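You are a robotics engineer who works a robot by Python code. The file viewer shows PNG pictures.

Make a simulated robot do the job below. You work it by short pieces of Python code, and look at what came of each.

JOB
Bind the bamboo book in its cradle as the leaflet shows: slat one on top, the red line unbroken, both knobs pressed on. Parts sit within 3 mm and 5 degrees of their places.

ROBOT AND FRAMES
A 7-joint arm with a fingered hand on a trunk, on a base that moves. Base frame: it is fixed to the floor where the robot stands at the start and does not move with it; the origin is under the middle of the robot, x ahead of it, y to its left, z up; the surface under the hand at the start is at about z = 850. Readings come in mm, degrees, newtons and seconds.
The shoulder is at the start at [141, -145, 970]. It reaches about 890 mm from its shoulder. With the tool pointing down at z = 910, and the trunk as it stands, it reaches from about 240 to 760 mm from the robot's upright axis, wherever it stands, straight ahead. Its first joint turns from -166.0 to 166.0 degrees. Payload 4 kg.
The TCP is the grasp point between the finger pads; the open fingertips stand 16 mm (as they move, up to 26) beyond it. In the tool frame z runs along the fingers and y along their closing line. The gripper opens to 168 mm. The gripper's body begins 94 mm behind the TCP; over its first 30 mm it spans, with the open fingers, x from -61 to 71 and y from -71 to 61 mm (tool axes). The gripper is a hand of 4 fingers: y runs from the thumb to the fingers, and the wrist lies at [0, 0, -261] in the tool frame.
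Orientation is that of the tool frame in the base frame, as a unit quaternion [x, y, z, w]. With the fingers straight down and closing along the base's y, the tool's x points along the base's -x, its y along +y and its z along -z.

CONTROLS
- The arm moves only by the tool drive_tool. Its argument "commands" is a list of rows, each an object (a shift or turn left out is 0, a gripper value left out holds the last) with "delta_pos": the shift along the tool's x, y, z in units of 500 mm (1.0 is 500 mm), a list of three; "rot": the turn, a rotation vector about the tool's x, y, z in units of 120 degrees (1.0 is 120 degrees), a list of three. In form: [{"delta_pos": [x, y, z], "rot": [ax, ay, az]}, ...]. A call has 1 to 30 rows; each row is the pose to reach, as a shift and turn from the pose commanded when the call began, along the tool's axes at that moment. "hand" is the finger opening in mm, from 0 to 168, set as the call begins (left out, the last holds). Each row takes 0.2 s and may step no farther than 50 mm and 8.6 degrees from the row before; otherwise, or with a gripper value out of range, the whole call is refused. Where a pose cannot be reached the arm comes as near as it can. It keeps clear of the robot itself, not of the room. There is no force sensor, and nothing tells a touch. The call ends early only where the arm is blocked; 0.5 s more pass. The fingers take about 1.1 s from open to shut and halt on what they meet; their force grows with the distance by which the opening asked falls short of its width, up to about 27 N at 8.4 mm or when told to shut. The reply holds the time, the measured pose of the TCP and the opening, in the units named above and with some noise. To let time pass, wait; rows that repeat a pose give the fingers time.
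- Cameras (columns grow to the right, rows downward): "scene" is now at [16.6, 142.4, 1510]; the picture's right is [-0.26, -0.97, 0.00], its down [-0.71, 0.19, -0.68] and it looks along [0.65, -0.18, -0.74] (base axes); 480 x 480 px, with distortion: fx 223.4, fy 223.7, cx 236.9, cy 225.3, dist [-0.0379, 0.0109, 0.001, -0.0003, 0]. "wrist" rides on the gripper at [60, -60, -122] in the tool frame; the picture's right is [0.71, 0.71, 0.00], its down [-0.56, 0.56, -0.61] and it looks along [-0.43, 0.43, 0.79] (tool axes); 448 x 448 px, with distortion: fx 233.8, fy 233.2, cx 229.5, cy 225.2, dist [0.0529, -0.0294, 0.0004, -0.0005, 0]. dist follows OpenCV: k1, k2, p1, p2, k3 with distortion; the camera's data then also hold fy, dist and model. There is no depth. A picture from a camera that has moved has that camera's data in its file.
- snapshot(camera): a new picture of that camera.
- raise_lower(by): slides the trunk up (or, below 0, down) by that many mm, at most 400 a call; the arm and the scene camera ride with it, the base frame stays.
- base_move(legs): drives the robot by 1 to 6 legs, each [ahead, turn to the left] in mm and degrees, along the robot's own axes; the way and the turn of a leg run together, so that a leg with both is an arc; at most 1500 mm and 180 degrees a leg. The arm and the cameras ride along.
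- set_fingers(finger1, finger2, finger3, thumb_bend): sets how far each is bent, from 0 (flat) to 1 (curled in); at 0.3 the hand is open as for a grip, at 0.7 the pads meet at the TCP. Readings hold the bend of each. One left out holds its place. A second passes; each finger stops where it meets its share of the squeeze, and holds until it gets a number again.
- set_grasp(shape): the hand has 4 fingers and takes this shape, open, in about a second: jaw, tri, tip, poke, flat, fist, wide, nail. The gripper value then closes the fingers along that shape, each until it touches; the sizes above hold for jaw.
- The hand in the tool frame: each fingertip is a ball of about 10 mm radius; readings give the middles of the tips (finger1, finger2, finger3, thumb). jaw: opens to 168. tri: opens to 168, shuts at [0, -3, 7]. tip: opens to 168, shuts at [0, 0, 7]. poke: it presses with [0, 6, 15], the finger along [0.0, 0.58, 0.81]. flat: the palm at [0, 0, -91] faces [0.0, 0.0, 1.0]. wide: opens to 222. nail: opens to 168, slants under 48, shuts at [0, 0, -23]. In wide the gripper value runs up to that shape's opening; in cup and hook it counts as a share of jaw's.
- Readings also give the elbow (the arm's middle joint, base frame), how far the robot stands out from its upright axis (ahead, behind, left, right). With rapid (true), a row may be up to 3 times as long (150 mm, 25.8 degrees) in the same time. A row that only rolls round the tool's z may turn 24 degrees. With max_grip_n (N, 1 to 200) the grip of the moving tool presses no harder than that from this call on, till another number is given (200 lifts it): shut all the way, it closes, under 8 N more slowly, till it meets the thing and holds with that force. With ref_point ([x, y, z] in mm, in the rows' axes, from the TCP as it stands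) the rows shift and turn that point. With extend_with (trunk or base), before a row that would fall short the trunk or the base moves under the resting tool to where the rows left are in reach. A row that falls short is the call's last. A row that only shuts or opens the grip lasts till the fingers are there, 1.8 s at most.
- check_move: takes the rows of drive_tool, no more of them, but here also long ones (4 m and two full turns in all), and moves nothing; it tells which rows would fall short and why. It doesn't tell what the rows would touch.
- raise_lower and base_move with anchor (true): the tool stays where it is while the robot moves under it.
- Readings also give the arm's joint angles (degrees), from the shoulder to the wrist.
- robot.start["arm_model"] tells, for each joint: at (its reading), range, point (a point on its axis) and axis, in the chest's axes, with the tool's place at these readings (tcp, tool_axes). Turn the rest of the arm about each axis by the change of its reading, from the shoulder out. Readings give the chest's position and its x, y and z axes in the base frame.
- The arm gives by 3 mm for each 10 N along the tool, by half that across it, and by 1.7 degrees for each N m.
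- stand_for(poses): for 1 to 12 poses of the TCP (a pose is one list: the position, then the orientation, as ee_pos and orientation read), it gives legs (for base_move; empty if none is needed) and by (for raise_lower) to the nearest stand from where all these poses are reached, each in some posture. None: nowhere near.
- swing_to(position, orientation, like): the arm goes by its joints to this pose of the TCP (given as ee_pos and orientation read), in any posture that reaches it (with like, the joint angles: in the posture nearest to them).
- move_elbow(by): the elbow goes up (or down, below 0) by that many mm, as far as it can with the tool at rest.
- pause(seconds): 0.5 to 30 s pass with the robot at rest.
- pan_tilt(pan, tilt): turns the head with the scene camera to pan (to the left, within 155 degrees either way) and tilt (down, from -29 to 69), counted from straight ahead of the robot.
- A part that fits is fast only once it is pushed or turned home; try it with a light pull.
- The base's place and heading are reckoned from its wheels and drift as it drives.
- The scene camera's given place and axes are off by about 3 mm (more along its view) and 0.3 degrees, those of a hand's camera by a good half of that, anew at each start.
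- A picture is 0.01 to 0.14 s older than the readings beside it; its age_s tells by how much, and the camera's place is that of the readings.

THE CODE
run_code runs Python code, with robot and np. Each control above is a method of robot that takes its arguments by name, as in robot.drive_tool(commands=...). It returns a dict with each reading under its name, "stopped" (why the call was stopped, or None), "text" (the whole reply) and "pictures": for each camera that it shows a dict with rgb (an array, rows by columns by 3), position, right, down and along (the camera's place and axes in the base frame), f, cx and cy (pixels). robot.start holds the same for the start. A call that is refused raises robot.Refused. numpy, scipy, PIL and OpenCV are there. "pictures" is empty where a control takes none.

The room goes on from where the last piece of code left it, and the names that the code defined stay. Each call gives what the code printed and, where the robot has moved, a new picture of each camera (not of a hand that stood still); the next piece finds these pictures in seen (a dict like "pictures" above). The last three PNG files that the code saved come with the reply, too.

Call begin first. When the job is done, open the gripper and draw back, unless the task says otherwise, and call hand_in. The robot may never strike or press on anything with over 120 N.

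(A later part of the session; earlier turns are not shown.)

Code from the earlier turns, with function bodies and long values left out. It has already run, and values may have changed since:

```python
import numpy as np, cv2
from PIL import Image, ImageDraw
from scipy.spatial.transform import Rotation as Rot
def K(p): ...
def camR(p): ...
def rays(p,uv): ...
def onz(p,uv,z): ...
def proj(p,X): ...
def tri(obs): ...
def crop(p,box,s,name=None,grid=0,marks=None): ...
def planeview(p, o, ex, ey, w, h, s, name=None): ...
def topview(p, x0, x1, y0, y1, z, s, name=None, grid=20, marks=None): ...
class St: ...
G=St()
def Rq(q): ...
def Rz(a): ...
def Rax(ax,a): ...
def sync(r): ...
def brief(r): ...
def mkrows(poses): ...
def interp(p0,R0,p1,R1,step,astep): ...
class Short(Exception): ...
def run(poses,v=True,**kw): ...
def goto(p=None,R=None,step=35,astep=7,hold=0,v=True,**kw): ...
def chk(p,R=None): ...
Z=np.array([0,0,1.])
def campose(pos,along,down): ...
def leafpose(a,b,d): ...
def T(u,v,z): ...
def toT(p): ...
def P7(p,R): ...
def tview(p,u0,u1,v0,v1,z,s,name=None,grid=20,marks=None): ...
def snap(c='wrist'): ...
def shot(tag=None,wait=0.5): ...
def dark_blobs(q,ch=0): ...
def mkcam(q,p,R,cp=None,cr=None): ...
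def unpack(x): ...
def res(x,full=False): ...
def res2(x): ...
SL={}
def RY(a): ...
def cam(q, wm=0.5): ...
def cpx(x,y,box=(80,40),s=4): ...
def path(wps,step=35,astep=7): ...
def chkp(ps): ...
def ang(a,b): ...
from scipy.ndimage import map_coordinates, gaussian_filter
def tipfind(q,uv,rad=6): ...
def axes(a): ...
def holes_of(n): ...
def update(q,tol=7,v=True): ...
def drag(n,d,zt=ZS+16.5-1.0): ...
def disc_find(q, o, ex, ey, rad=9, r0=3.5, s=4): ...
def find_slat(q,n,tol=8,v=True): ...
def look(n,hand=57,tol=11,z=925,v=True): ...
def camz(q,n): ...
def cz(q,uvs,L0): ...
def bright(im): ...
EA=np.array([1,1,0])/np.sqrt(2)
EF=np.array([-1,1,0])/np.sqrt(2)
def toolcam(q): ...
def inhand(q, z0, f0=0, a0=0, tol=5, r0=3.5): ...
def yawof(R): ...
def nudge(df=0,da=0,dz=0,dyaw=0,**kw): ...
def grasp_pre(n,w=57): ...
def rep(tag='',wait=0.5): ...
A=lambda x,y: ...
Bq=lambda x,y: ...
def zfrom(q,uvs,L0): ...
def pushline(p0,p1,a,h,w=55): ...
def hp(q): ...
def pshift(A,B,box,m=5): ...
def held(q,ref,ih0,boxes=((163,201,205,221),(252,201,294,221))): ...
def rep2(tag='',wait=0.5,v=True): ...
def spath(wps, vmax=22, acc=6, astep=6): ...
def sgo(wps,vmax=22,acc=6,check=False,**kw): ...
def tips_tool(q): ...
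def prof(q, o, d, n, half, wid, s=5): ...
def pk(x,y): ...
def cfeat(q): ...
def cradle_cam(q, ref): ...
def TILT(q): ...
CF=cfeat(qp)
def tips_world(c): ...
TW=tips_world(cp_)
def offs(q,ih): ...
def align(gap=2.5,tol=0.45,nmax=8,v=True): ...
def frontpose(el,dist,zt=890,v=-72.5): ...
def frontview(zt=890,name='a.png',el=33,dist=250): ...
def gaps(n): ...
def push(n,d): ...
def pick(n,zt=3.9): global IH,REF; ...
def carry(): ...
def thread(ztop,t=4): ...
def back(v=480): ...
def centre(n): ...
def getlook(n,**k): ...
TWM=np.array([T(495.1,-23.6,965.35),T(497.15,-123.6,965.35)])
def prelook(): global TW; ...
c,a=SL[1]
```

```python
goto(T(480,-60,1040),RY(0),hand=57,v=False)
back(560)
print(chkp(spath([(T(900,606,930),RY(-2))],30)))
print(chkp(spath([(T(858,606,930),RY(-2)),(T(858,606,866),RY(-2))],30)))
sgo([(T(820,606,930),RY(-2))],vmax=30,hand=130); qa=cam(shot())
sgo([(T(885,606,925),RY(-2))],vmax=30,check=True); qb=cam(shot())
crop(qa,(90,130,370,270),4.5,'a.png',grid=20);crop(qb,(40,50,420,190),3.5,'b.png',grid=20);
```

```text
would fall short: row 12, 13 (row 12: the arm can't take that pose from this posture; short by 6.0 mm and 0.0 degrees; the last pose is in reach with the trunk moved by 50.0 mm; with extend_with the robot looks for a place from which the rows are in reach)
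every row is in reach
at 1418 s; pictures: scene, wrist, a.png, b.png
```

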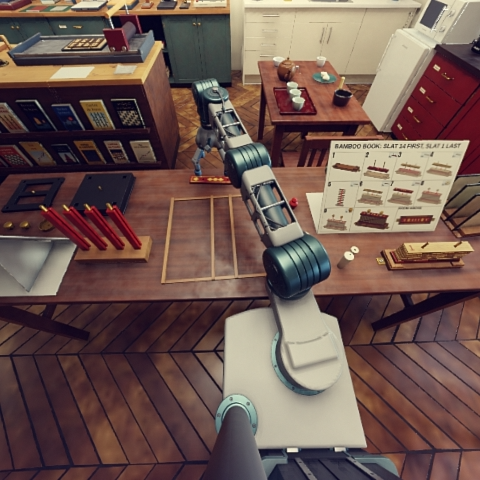

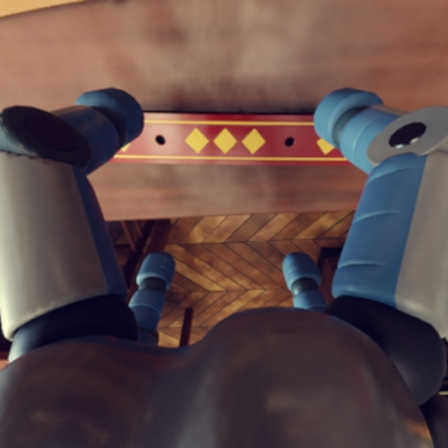

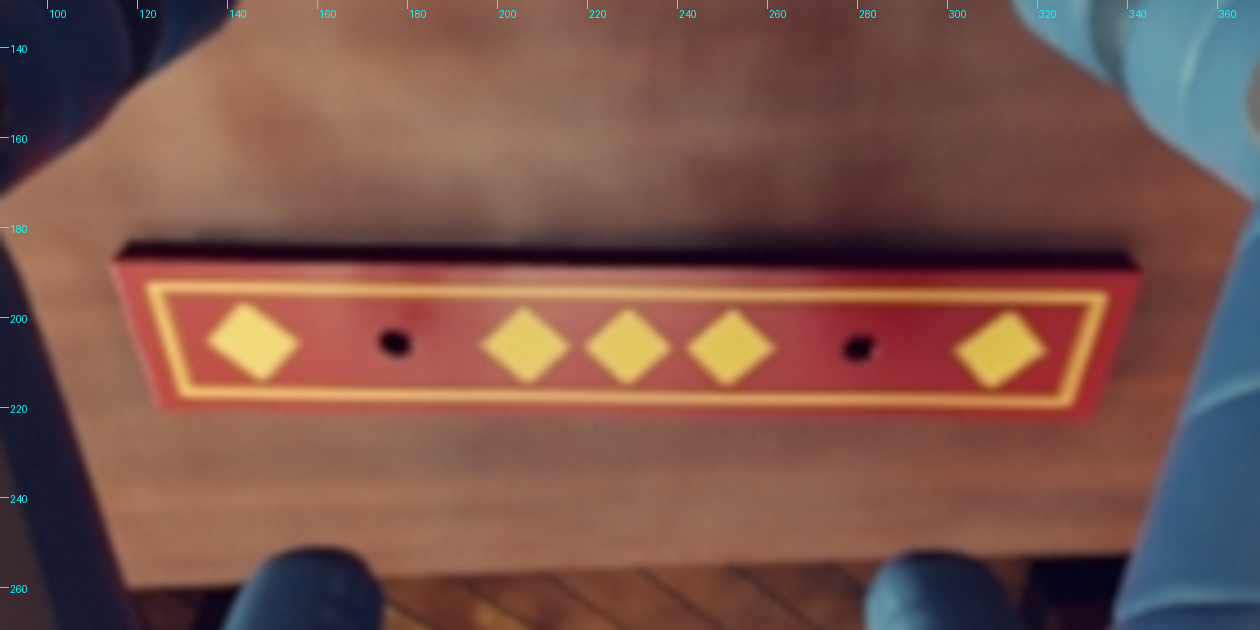

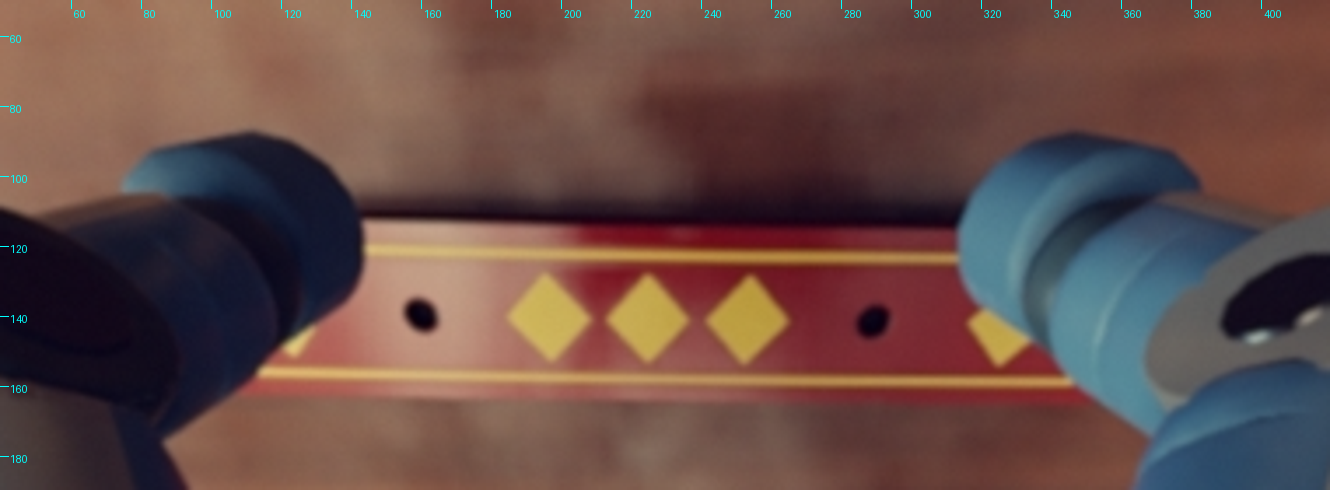

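```python
A=lambda x,y:cpx(x,y,(90,130),4.5); Bq=lambda x,y:cpx(x,y,(40,50),3.5)
print(zfrom(qa,[A(858,348),A(395,343)],100),zfrom(qb,[Bq(873,321),Bq(421,315)],100))
for pa,pb_ in (((858,348),(873,321)),((395,343),(421,315))): X,e=tri([(qa,A(*pa)),(qb,Bq(*pb_))]); print(toT(X),e)
c=toT(onz(qa,[A(1143,272),A(113,260),A(160,408),A(1095,420)],861.5)); print(c,np.linalg.norm(c[0]-c[1]),np.linalg.norm(c[1]-c[2]))
e=toT(onz(qa,[A(630,265)],861.5))[0]
for z in (850,852,854): print(z,(proj(qa,T(e[0],e[1],z))[1]+.5-130)*4.5)
```

```text
(array([861.4 , 603.65, 861.14]), np.float64(-2.705657472581793)) (array([861.47, 603.1 , 861.9 ]), np.float64(-2.6418157667783833))
[864.38 653.65 860.16] [np.float64(0.1843246168073801), np.float64(0.23078719191909974)]
[859.57 553.12 860.45] [np.float64(0.40029930102655237), np.float64(0.502398456661606)]
[[847.05 709.31 861.5 ]
 [837.15 500.8  861.5 ]
 [874.42 498.61 861.5 ]
 [885.04 708.69 861.5 ]] 208.74453121367492 37.33225300485835
850 238.51648988089653
852 242.96971250002318
854 247.48546975157115
at 1418 s; pictures: none, as the robot has not moved
```

```python
def disc_find(q,o,ex,ey,rad=9,r0=3.5,s=4):
    Rr=rad+8
    im=planeview(q,np.array(o)-Rr*ex-Rr*ey,ex,ey,2*Rr+1/s,2*Rr+1/s,s).astype(np.float32)
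    L=im[...,0]*CH[0]+im[...,1]*CH[1]
    g=np.log(L+8)
    k=int(7*s); yy,xx=np.mgrid[-k:k+1,-k:k+1]/s; rr=np.hypot(xx,yy)
    din=(rr<r0-0.8).astype(np.float32); din/=din.sum()
    inn=cv2.filter2D(g,-1,din); outs=[]
    for a0 in range(8):
        m=((rr>r0+1.2)&(rr<r0+3)&(np.cos(np.arctan2(yy,xx)-a0*np.pi/4)>0.92)).astype(np.float32); outs.append(cv2.filter2D(g,-1,m/m.sum()))
    sc=np.min(outs,0)-inn
    n=g.shape[0]; Y,X=np.mgrid[:n,:g.shape[1]]/s-Rr
    sc[np.hypot(X,Y)>rad]=-9
    j,i=np.unravel_index(sc.argmax(),sc.shape); c=np.array([X[j,i],Y[j,i]])
    for it in range(3):
        an=np.arange(32)*np.pi/16; rs=np.arange(1,r0+3.01,0.1); pts=[]
        for a in an:
            pr=map_coordinates(L,[(c[1]+Rr+rs*np.sin(a))*s,(c[0]+Rr+rs*np.cos(a))*s],order=1)
            lo=pr[:6].mean();hi=pr[-10:].mean(); mid=(lo+hi)/2
            ii=np.nonzero(pr>mid)[0]
            if len(ii)==0 or ii[0]==0: continue
            ii=ii[0]; r=rs[ii-1]+0.1*(mid-pr[ii-1])/(pr[ii]-pr[ii-1]); pts.append((a,r))
        pts=np.array(pts)
        if len(pts)<16: return c,0,0,9
        A=np.c_[np.ones(len(pts)),np.cos(pts[:,0]),np.sin(pts[:,0])]; x=np.linalg.lstsq(A,pts[:,1],rcond=None)[0]; c=c+x[1:]
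    return c,sc[j,i],x[0],np.std(A@x-pts[:,1])
CH=(1,0)
sgo([(T(861.4,603.4,900),RY(-2.7))],hand=72)
goto(T(861.4,603.4,873),step=7,v=False)
for i in range(2):
    q=cam(shot()); ih,info=inhand(q,11.7); print(ih,info,toT(q['ee']))
    if min(info[0],info[3])<0.4: raise Exception('holes')
    nudge(ih[0],ih[1],0,ih[3],step=3)
for dz in (-3,-1.2,-1.2,-1.2):
    nudge(dz=dz); q=cam(shot()); ih,info=inhand(q,7); print(G.p[2],ih,info[[0,3]],toT(q['ee']),q['tips'][:,2])
crop(q,(40,120,420,290),3,'a.png');
```

```text
[-1.21  2.    9.7  -0.3 ] [1.64 3.4  0.1  2.07 3.32 0.07] [863.71 600.09 870.7 ]
[-0.09 -0.07 10.68  0.2 ] [1.58 3.36 0.1  2.08 3.31 0.08] [862.55 602.89 871.9 ]
870.0 [ 0.47 -0.26  7.1   0.21] [1.6  2.05] [861.5  602.19 868.7 ] [7.1 5.5 6.3 6.5]
868.8 [ 0.43 -0.38  5.61  0.25] [1.59 2.05] [860.81 602.83 866.2 ] [6.7 5.5 6.3 6.5]
867.5999999999999 [ 0.47 -0.53  6.25  0.36] [1.6  2.07] [860.68 602.9  866.8 ] [6.6 6.8 6.3 6.5]
866.3999999999999 [ 1.36 -1.24  5.75  0.3 ] [1.57 2.06] [860.62 603.92 867.1 ] [7.3 6.8 5.5 7.6]
at 1427 s; pictures: scene, wrist, a.png
```

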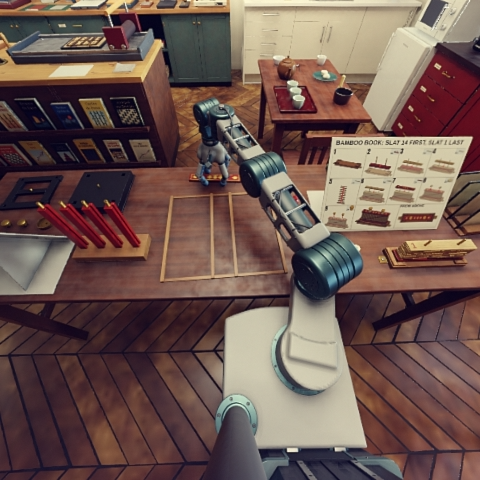

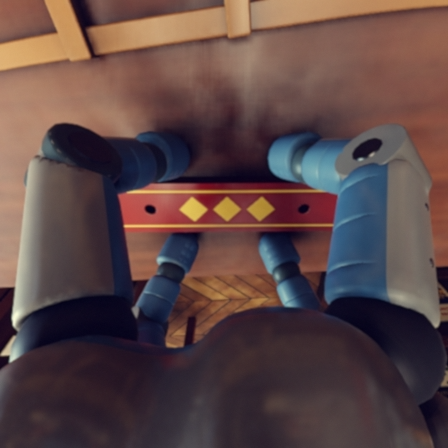

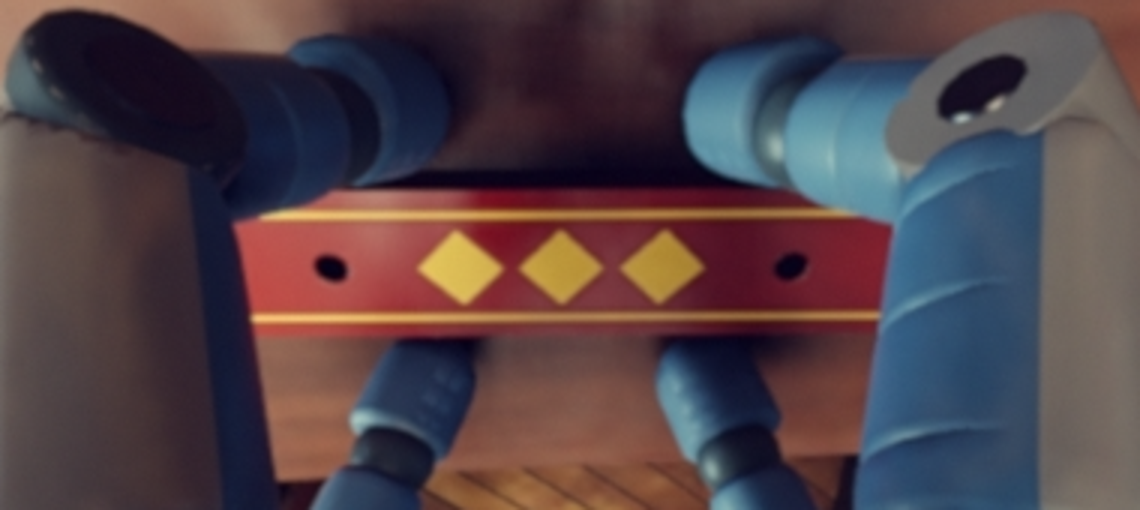

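```python
print(G.r['chest position'],G.r['trunk travel left (down, up)'])
nudge(dz=1.4)
goto(hand=0,max_grip_n=10,hold=5,v=False)
q=cam(shot()); ih,info=inhand(q,5.5); print(ih,q['w'],q['tips'][:,2])
nudge(dz=3,step=3); q=cam(shot()); ih,info=inhand(q,5.5); print(ih,q['w'])
REF=q; IH=ih
def rep2(tag='',wait=0.5,v=True):
    q=cam(shot(wait=wait)); d,s=held(q,REF,IH,BOX)
    if v: print(tag,G.r['t'],'shift',d,'ncc %.2f'%s,'w',q['w'])
    if q['w']<40 or s<0.4: raise Exception('lost?')
    return q,d
BOX=((176,196,212,222),(246,196,282,222))
nudge(dz=13,step=5); rep2('up')
sgo([(T(700,683,G.p[2]),RY(3.9))],vmax=15,acc=4); q,d=rep2('over rails'); print(toT(q['ee']))
```

```text
[260.8, 302.1, 1031.1] [-516.0, 74.0]
[ 0.36 -1.14  5.69  0.96] 56.0 [6.4 5.9 6.8 6.3]
[ 1.13 -1.16  7.6   1.13] 54.3
up 1432.2 shift [-0.38  0.04  0.64  0.2 ] ncc 0.94 w 52.0
over rails 1436.1 shift [-0.52  0.11  0.74  0.05] ncc 0.95 w 51.1
[702.3  681.28 883.5 ]
at 1436 s; pictures: scene, wrist
```

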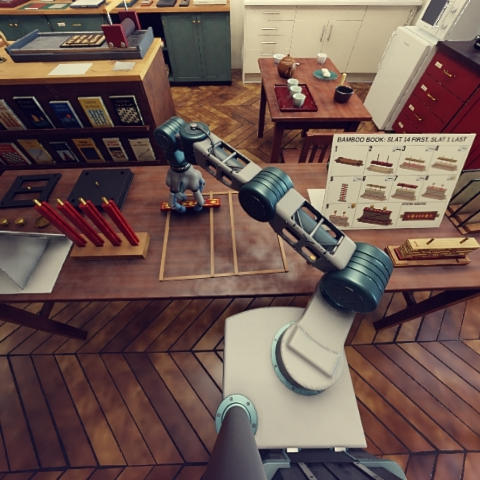

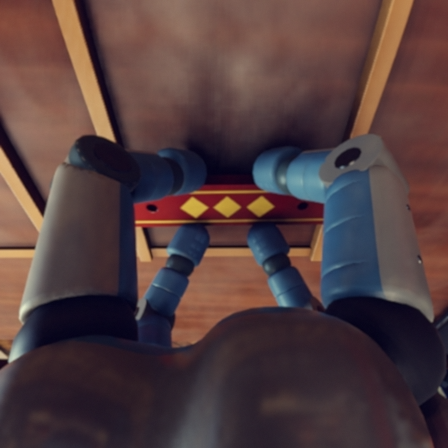

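```python
print(G.r['chest position'],G.r['joint angles'])
nudge(dz=-2.8,step=1.5)
goto(hand=70,hold=3,v=False)
nudge(dz=40,step=12)
r=robot.raise_lower(by=float(round(1050-G.r['chest position'][2])),anchor=True); print(r['text'])
print(np.array(r['ee_pos'])-G.p)
```

```text
[260.6, 302.6, 1020.7] [36.0, -86.7, 63.3, 26.5, -8.6, 89.9, 10.0]
t: 1441.4
ee_pos: [854.9, 475.5, 919.9]
orientation: [0.47, 0.882, 0.002, 0.0]
width: 70.5
shape: jaw
bend: [0.53, 0.53, 0.53, 0.53]
fingertips: [[44.9, 0.3, 6.8], [0.4, 44.8, 5.6], [-45.3, 0.0, 6.5], [-0.6, -44.2, 7.8]]
joint angles: [30.1, -80.6, 54.2, 36.1, -8.4, 89.6, 9.6]
elbow: [627.8, 302.6, 1145.6]
out of reach, approached as far as the arm can: row 1
trunk travel left (down, up): [-506.0, 84.0]
robot x, y, heading: [253.7, 299.9, -15.7]
stands out: [599.0, 255.0, 399.0, 267.0]
chest position: [260.7, 302.7, 1020.7]
chest axes: [[0.9638, -0.2665, 0.0], [0.2665, 0.9638, -0.0001], [0.0001, 0.0001, 1.0]]
head pan, tilt: [0.0, 55.0]
[ 1.98 -3.05 -1.1 ]
at 1441 s; pictures: scene, wrist
```

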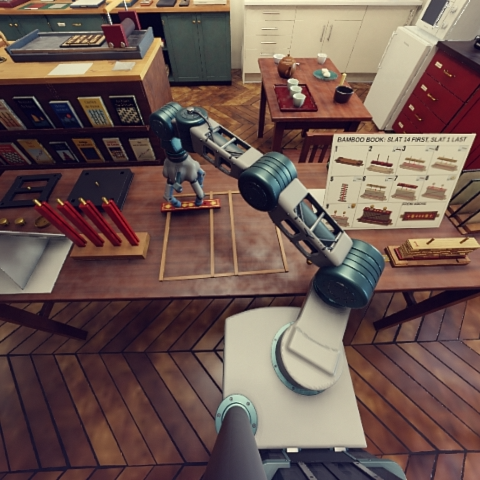

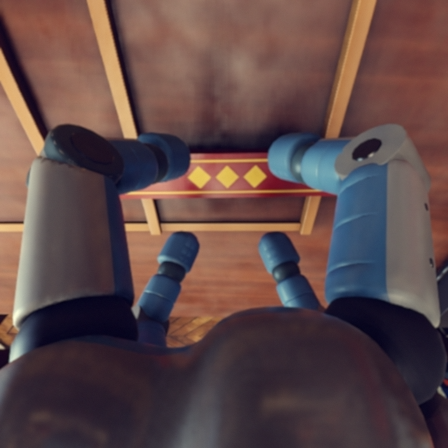

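```python
r=robot.raise_lower(by=32.); sync(r); print(r['ee_pos'],r['chest position'],r['joint angles'])
print(chkp(spath([(T(640,600,1020),RY(4))],15)))
sgo([(T(640,600,1020),RY(4))],vmax=12); r=robot.pause(seconds=1); brief(r); print(r['chest position'])
s=snap('scene')
print(toT(onz(s,[(163,283),(286,274)],861)))
crop(s,(140,170,400,310),5,'a.png',grid=20,marks=proj(s,[T(464,196,925),T(488,297,870),T(592,289,858),T(526,134,858)]));
```

```text
[854.5, 474.8, 951.5] [260.1, 301.9, 1052.2] [29.9, -80.5, 54.0, 36.2, -8.1, 89.5, 9.4]
every row is in reach
t 1446.1 ee [774.0, 417.2, 1020.5] err [0.52 3.29 0.5 ] rerr [ 0.2  -0.11 -0.1 ] w 70.5 J [46.0, -96.0, 35.1, 55.0, -11.3, 89.7, 11.9] stopped None
[259.9, 301.8, 1052.2]
[[428.72 741.11 861.  ]
 [454.79 370.42 861.  ]]
at 1446 s; pictures: scene, wrist, a.png
```

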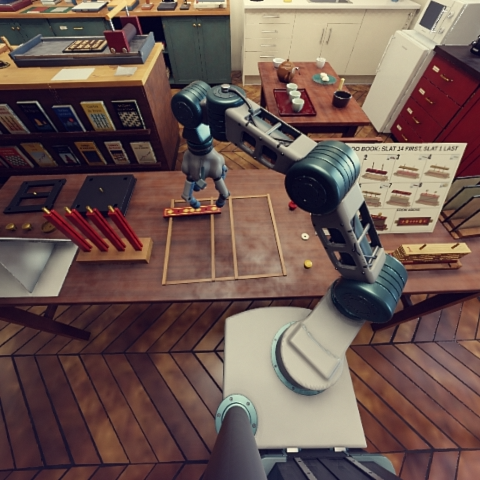

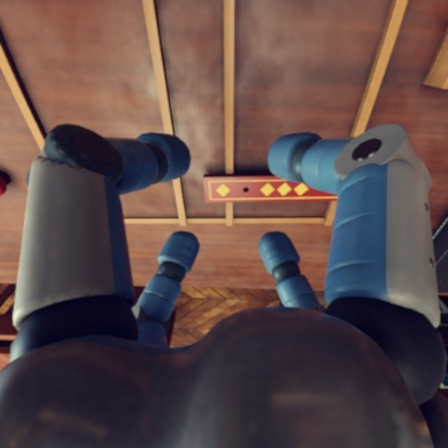

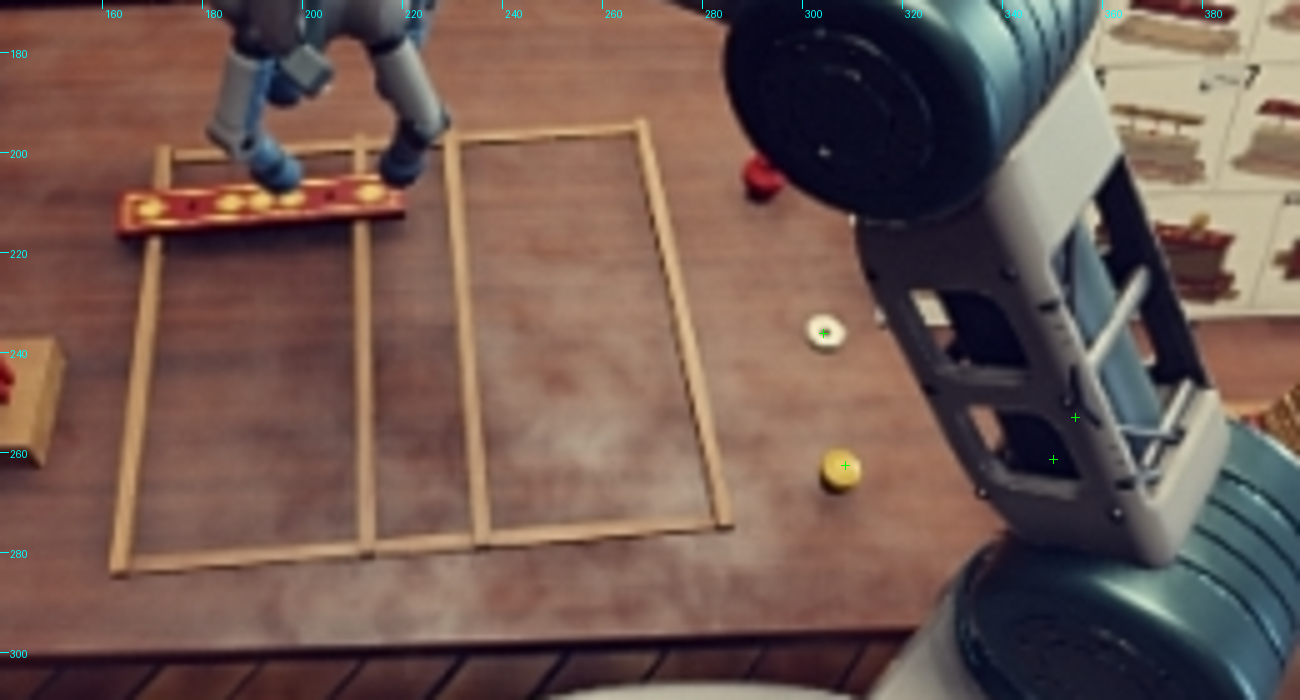

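```python
q4=[float(x) for x in Rot.from_matrix(G.R).as_quat()]
r=robot.swing_to(position=[float(x) for x in G.p],orientation=q4,like=[-5,-42,0,102,0,78,0]); brief(r); print(r['chest position'])
r=robot.pause(seconds=1); brief(r)
s=snap('scene')
crop(s,(140,170,480,310),4,'a.png',grid=20,marks=proj(s,[T(464,196,925),T(488,297,870),T(592,289,858),T(526,134,858)]));
```

```text
t 1448.3 ee [786.4, 407.5, 1015.0] err [12.92 -6.41 -5.  ] rerr [ 0.62  0.19 -0.31] w 70.5 J [7.4, -52.8, 9.2, 95.0, -2.1, 75.4, -1.9] stopped None
[261.3, 302.2, 1058.7]
t 1449.3 ee [773.0, 415.0, 1020.3] err [-0.48  1.09  0.3 ] rerr [ 0.2  -0.11 -0.05] w 70.5 J [-4.2, -39.9, 2.1, 101.6, -0.4, 76.1, -4.9] stopped None
at 1449 s; pictures: scene, wrist, a.png
```

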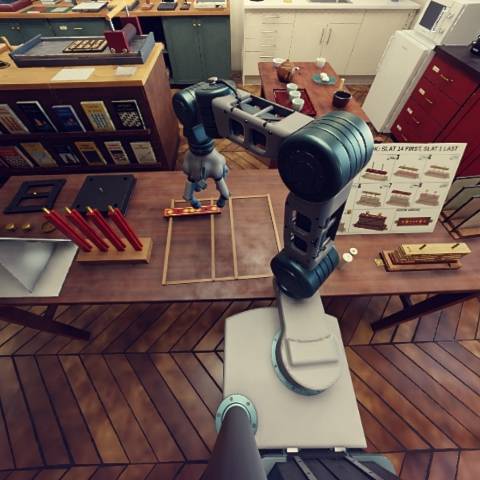

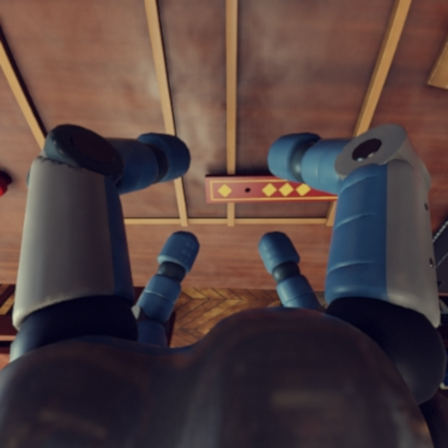

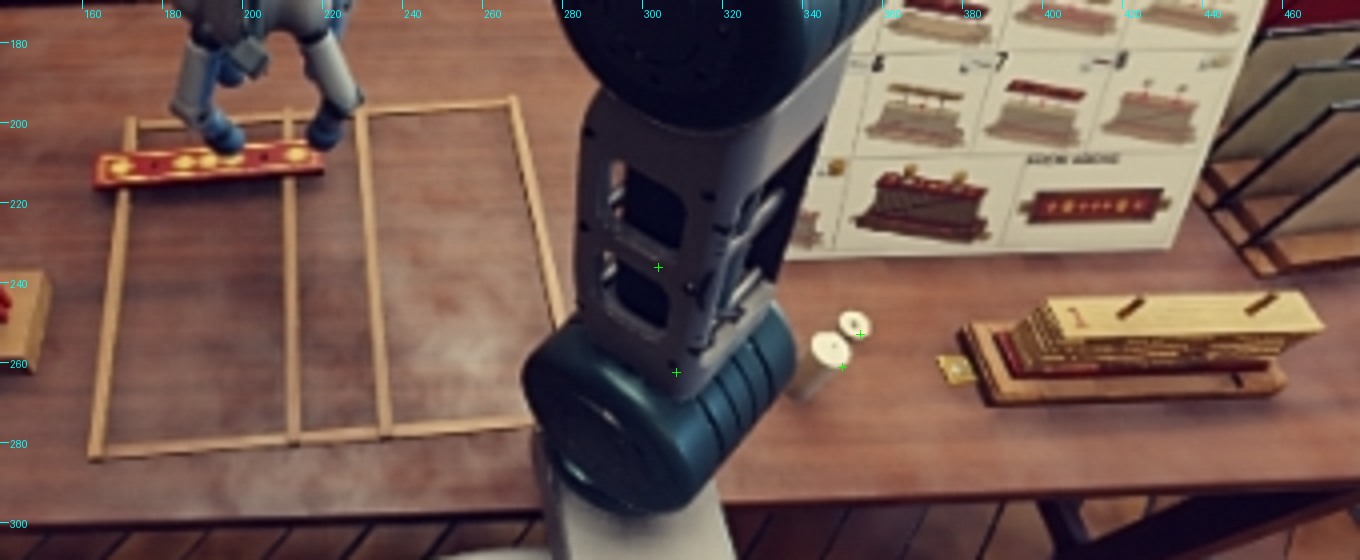

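```python
sgo([(T(702,681,915),RY(4.8))],hand=72)
goto(T(702,681,884),step=8,v=False)
for i in range(3):
    q=cam(shot()); ih,info=inhand(q,11.7,tol=7); print(ih,info[[0,3]],toT(q['ee']))
    if min(info[0],info[3])<0.4: raise Exception('holes')
    if np.hypot(ih[0],ih[1])<0.8 and abs(ih[3])<0.4: break
    nudge(ih[0],ih[1],0,ih[3],step=3)
nudge(dz=-(ih[2]-2.0),step=3.5,hold=1)
q=cam(shot()); ih,info=inhand(q,2); print(ih,info[[0,3]],toT(q['ee']),q['J'])
goto(hand=0,max_grip_n=10,hold=5,v=False)
nudge(dz=3,step=3); q=cam(shot()); ih,info=inhand(q,1.5); print('gripped',ih,info,q['w'],q['tips'][:,2])
REF=q; IH=ih
nudge(dz=14,step=5); rep2('up',3)
```

```text
[-0.69 -0.94 12.55 -0.17] [1.53 2.12] [702.03 679.97 883.9 ]
[-0.59 -0.08 12.6  -0.17] [1.57 2.14] [701.11 679.93 884.1 ]
[-0.73 -0.54  2.05 -0.13] [1.6  2.22] [702.41 679.34 873.2 ] [-10.0, -34.3, 30.5, 92.5, -0.3, 57.1, -5.8]
gripped [-0.09  0.32  1.37  0.01] [1.59 3.38 0.1  2.18 3.36 0.05] 56.8 [5.6 6.7 5.9 5.9]
up 1462.9 shift [ 0.01  0.   -0.03  0.01] ncc 1.00 w 56.8
at 1463 s; pictures: scene, wrist
```

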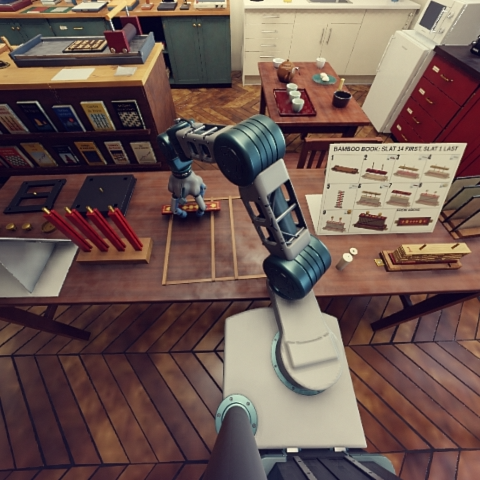

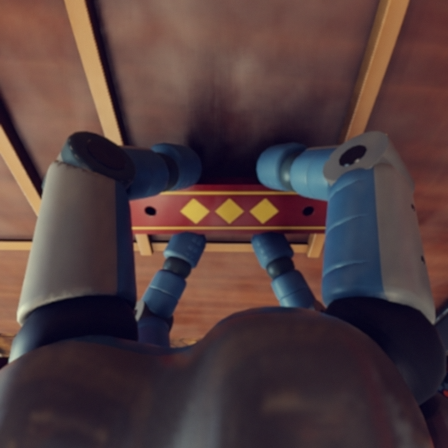

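```python
TH=10.5
def offs(q,ih):
    c=cradle_cam(q,CF); P_=(TW-c['p'])@c['R']
    nz=c['R'].T@(-Z); gap=P_[:,2].mean()-(ih[2]+TH); P_=P_-np.outer((P_[:,2]-(ih[2]+TH))/nz[2],nz)
    m=P_.mean(0); dd=P_[0]-P_[1]
    return np.array([m@EF-ih[0],m@EA-ih[1],gap,np.degrees(np.arctan2(-(dd@EF),dd@EA))-ih[3]]),c
t=toT(G.p)
sgo([(T(t[0],t[1],930),G.R),(T(620,600,1010),RY(1)),(T(605,400,1100),RY(1))],check=True); rep2(' mid'); print(G.r['joint angles'])
sgo([(T(580,220,1100),RY(1)),(T(560,0,1050),RY(1)),(T(544,-73.5,995),RY(1)),(T(544,-73.5,988),RY(1))],check=True); rep2('arr'); print(G.r['joint angles'],G.r['chest position'])
q,d=prelook(); qa=q
o,c=offs(q,IH+d); print(o); nudge(o[0],o[1],0,o[3],step=9)
q,o,d0=align(); print(cfeat(cradle_cam(q,CF))-CF)
Image.fromarray(np.vstack([np.array(crop(qa,(60,40,400,160),3.5,marks=proj(cradle_cam(qa,CF),TW))),np.array(crop(q,(60,100,400,240),3.5))])).save('a.png')
```

```text
mid 1468.1 shift [ 0.17  0.02 -1.18  0.  ] ncc 0.92 w 57.1
[18.1, -42.0, -18.8, 106.2, -1.5, 92.6, -21.2]
arr 1474.3 shift [ 0.23 -0.03 -0.84 -0.13] ncc 0.92 w 57.0
[69.0, -21.7, 12.2, 95.6, 0.1, 72.2, -93.9] [261.7, 301.2, 1052.6]
 left tip off by [-0.02  0.38  0.  ] res 0.21
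[-47.8    0.75  11.4    0.22]
  align [ 0.67 -0.32 10.83  0.25] held [ 0.16 -0.05 -0.82 -0.21] res 0.18
  align [-0.49  0.1   3.12  0.25] held [ 0.17 -0.06 -0.83 -0.22] res 0.33
  align [-0.05 -0.01  1.82 -0.26] held [ 0.17 -0.07 -0.85 -0.23] res 0.14
[[ 0.    0.08 -0.08]
 [ 0.   -0.14  0.14]]
at 1480 s; pictures: scene, wrist, a.png
```

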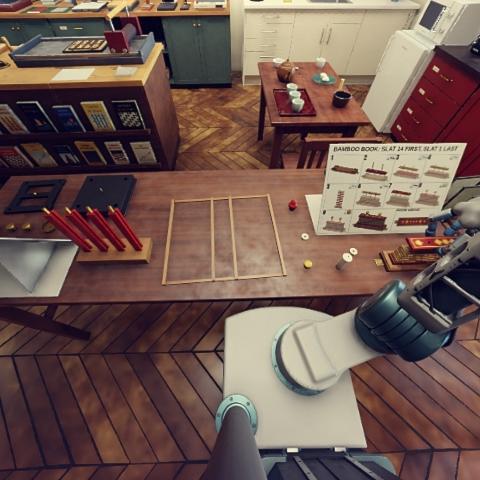

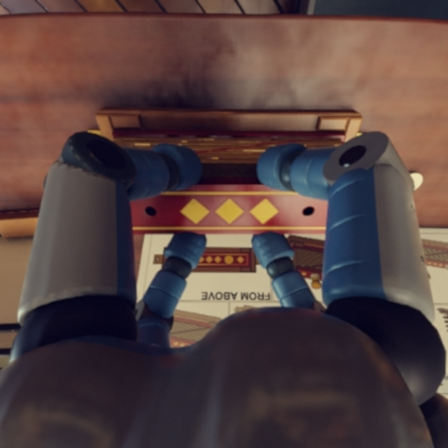

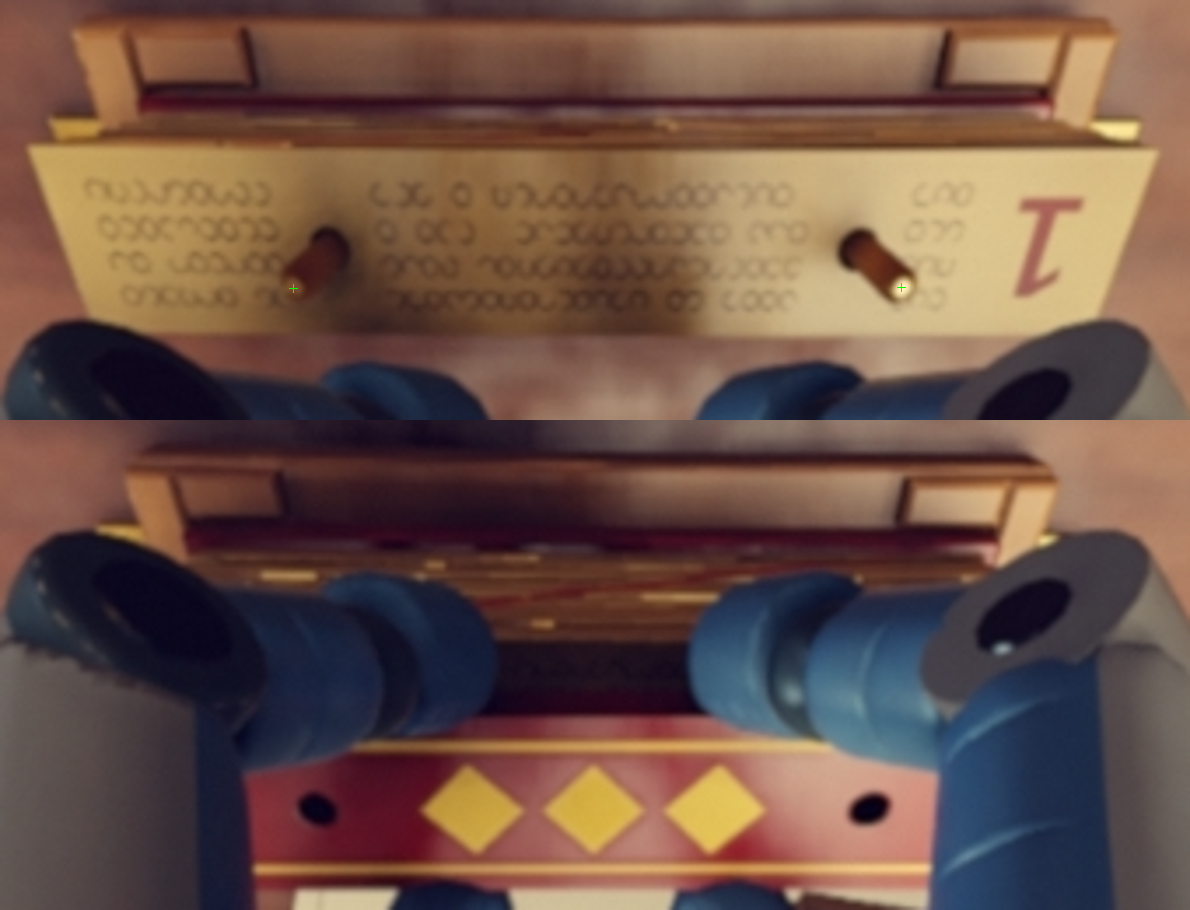

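```python
ih,info=inhand(q,1.5); print(ih,IH,offs(q,ih)[0])
for i in range(6):
    nudge(dz=-2.5,step=2.5); q,d=rep2(v=False); o,c=offs(q,IH+d); print(o,d-d0,toT(q['ee']-q['cp']))
    if d[2]-d0[2]<-0.7 or np.hypot(*(d-d0)[:2])>0.8: raise Exception('pushed')
qa=q
zrel=937.2+1.4+10.5+1.0
nudge(dz=zrel-G.p[2],step=3); q,d=rep2('low'); print(toT(q['ee']))
Image.fromarray(np.vstack([np.array(crop(x,(60,130,400,250),3.5)) for x in (qa,q)])).save('a.png')
```

```text
[-0.03  0.44  1.25  0.06] [-0.09  0.32  1.37  0.01] [ 0.06 -0.2   1.09 -0.54]
[-0.01  0.12 -0.32 -0.23] [-0.1  -0.05  0.09 -0.12] [ 0.51  0.26 -1.55]
[ 0.35 -0.77 -2.59 -0.09] [-0.14 -0.05  0.09 -0.19] [0.02 0.13 0.65]
[ 0.54 -0.84 -4.67 -0.01] [-0.11 -0.01  0.06 -0.24] [-0.8   0.12  1.25]
[ 0.64 -0.55 -7.87 -0.09] [-0.14 -0.05  0.16 -0.14] [ 0.24  0.5  -0.65]
[  0.48  -0.27 -10.39  -0.12] [-0.15 -0.06  0.22 -0.12] [-0.31 -0.17  1.15]
[  0.2   -0.32 -12.63  -0.06] [-0.   -0.03  0.04 -0.12] [ 0.53 -0.98  0.95]
low 1489.1 shift [ 0.3  -0.16 -0.75 -0.3 ] ncc 0.89 w 56.6
[495.71 -74.64 949.5 ]
at 1489 s; pictures: scene, wrist, a.png
```

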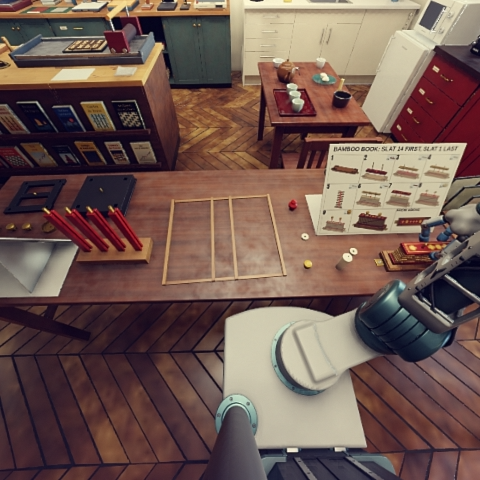

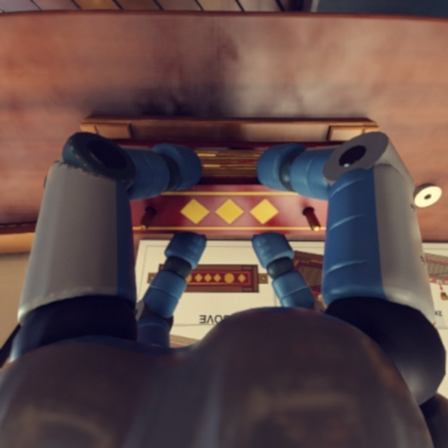

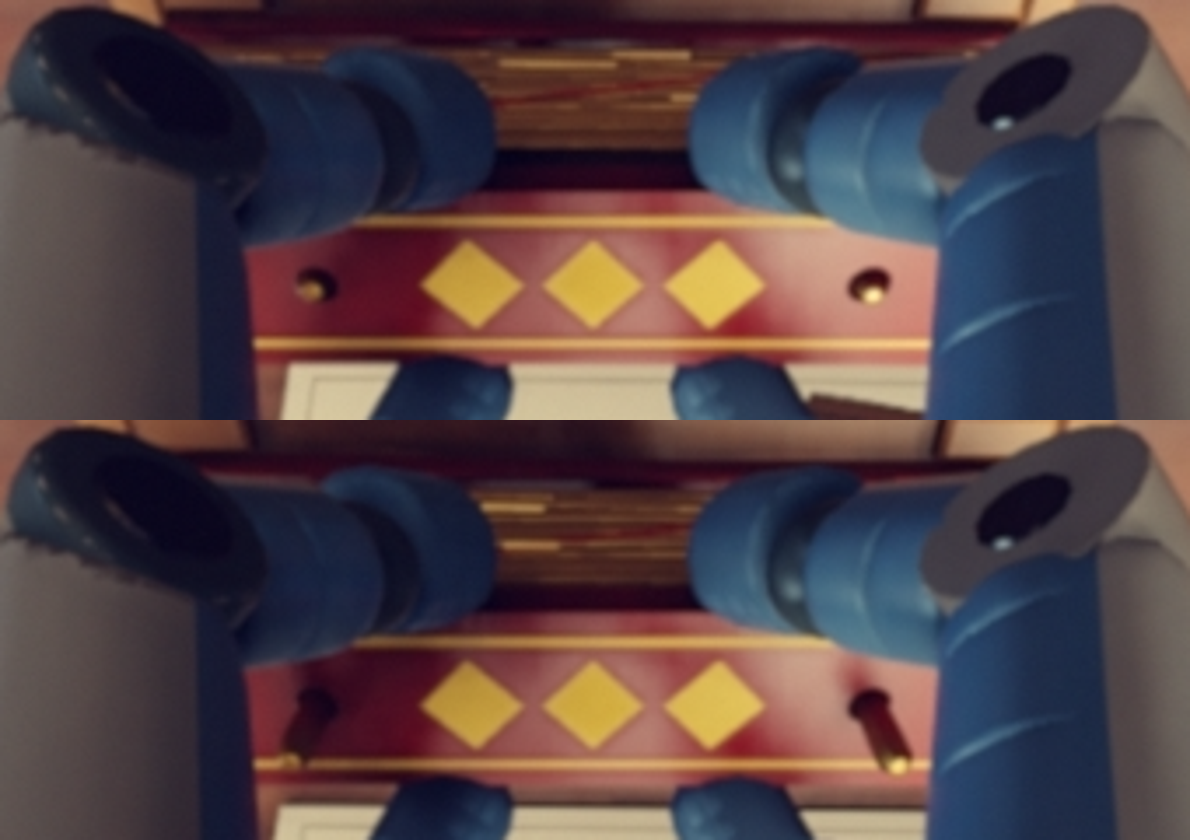

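```python
goto(hand=72,hold=3,v=False); q=cam(shot())
nudge(dz=50,step=15)
goto(T(545,-72.7,1000),RY(1),step=20,v=False); qa=cam(shot())
c=cradle_cam(qa,CF)
crop(qa,(50,30,410,160),3.5,'a.png',marks=proj(c,TWM));
sgo([(T(545,60,1010),RY(0)),(T(535,134,985),RY(0))],vmax=25,hand=140,check=True); W1=[cam(shot())]
sgo([(T(535,134,985),RY(45))],vmax=25); W1.append(cam(shot()))
sgo([(T(520,110,985),RY(-45))],vmax=25); W1.append(cam(shot()))
print(G.r['joint angles'])
Image.fromarray(np.hstack([x['rgb'] for x in W1])).save('b.png')
```

```text
[54.3, -23.7, -21.0, 131.1, -0.1, 69.7, -31.0]
at 1505 s; pictures: scene, wrist, a.png, b.png
```

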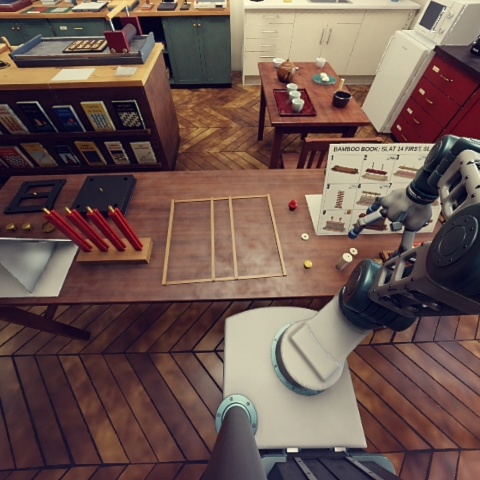

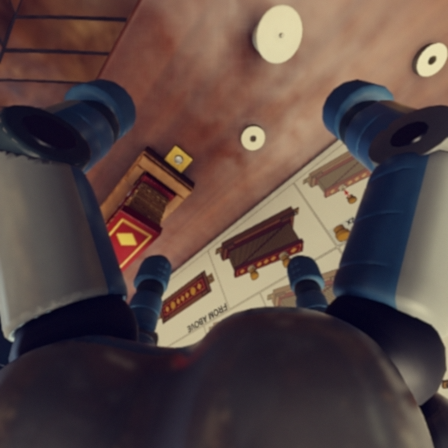

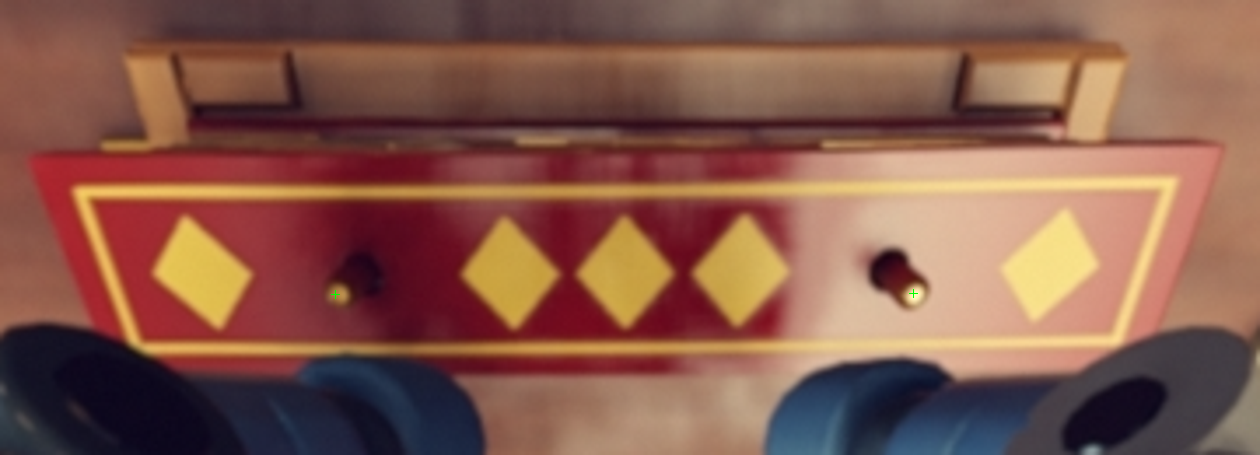

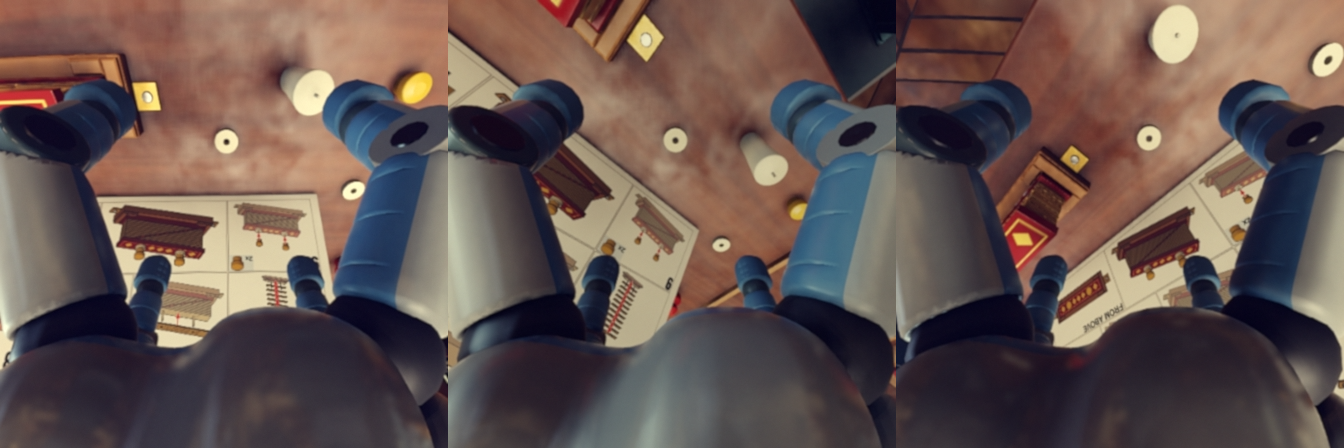

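```python
def holepx(q,uv,r=4):
    g=q['rgb'][...,1].astype(float); x,y=np.round(uv).astype(int)
    w=gaussian_filter(g,1)[y-r:y+r+1,x-r:x+r+1]; j,i=np.unravel_index(w.argmin(),w.shape); x+=i-r;y+=j-r
    w=g[y-4:y+5,x-4:x+5]; w=np.clip(np.percentile(w,85)*0.85-w,0,None); yy,xx=np.mgrid[-4:5,-4:5]
    return np.array([x+(w*xx).sum()/w.sum(),y+(w*yy).sum()/w.sum()])
oA=[(q,holepx(q,uv,3)) for q,uv in zip(W1,[(226,141),(227,140),(253,138)])]
oB=[(q,holepx(q,uv,3)) for q,uv in zip(W1,[(353,190),(273,244),(431,60)])]
for n,o in (('A',oA),('B',oB),('candle',list(zip(W1,[(315.5,92),(325,175),(281,35)])))):
    X,e=tri(o); print(n,toT(X),np.round(e,2))
ims=[np.array(crop(q,(int(uv[0])-20,int(uv[1])-20,int(uv[0])+20,int(uv[1])+20),8)) for q,uv in oA+oB]
Image.fromarray(np.vstack([np.hstack(ims[:3]),np.hstack(ims[3:])])).save('a.png')
tview(W1[0],440,620,60,340,858,4.5,'b.png',10);
```

```text
A [533.74 131.16 856.76] [0.48 0.18 0.54]
B [593.36 284.11 856.95] [0.29 0.21 0.52]
candle [479.55 192.91 926.58] [2.94 1.06 1.86]
at 1505 s; pictures: a.png, b.png
```

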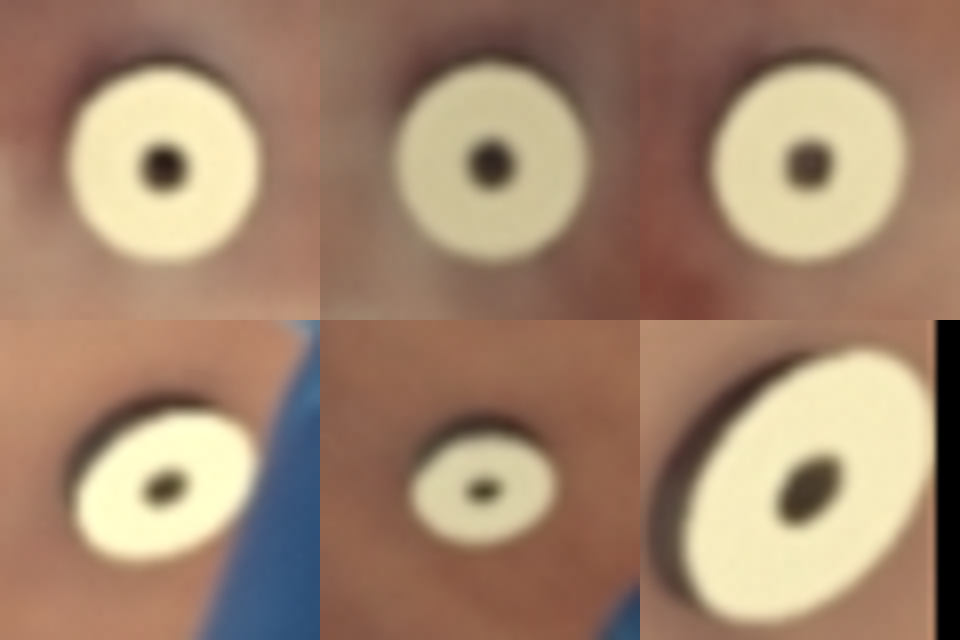

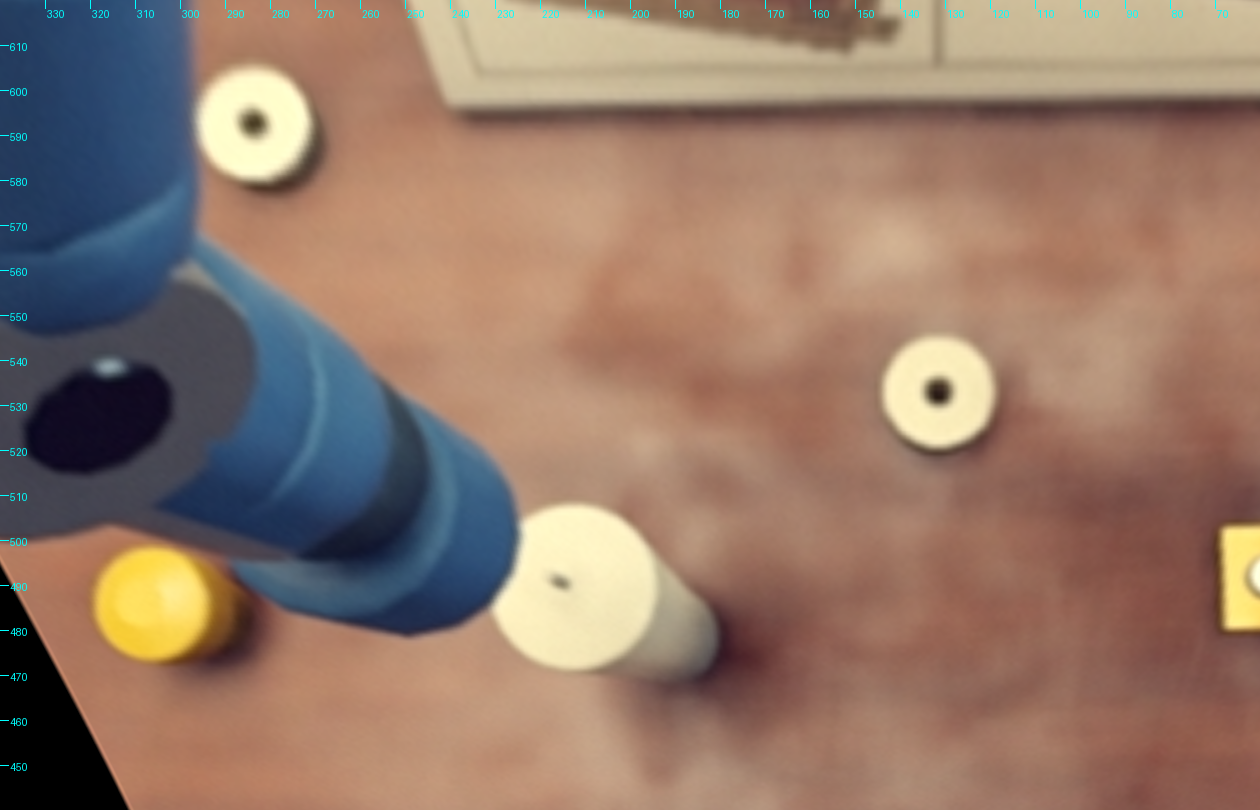

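```python
WB=np.array([593.4,284.1]); WA=np.array([533.7,131.2])
sgo([(T(540,150,1030),RY(-48))],hand=38,vmax=25)
sgo([(T(585,290,1030),RY(-49))],vmax=15,check=True); print(G.r['joint angles'])
print(chkp(spath([(T(*WB,960),RY(-49)),(T(*WB,867),RY(-49))],15)))
sgo([(T(*WB,960),RY(-49)),(T(*WB,905),RY(-49))],vmax=10,acc=4); q=cam(shot()); print(q['J'],G.r['chest position'],toT(q['ee']))
crop(q,(0,0,448,330),3,'a.png',marks=proj(q,T(*WB,857)));
s=snap('scene'); crop(s,(260,150,380,270),8,'b.png');
```

```text
[25.4, -27.7, -26.8, 126.6, 1.2, 80.2, 4.6]
every row is in reach
[25.8, -26.1, -15.8, 144.1, 0.2, 51.5, 3.5] [261.3, 302.0, 1054.1] [593.19 283.69 905.1 ]
at 1513 s; pictures: scene, wrist, a.png, b.png
```

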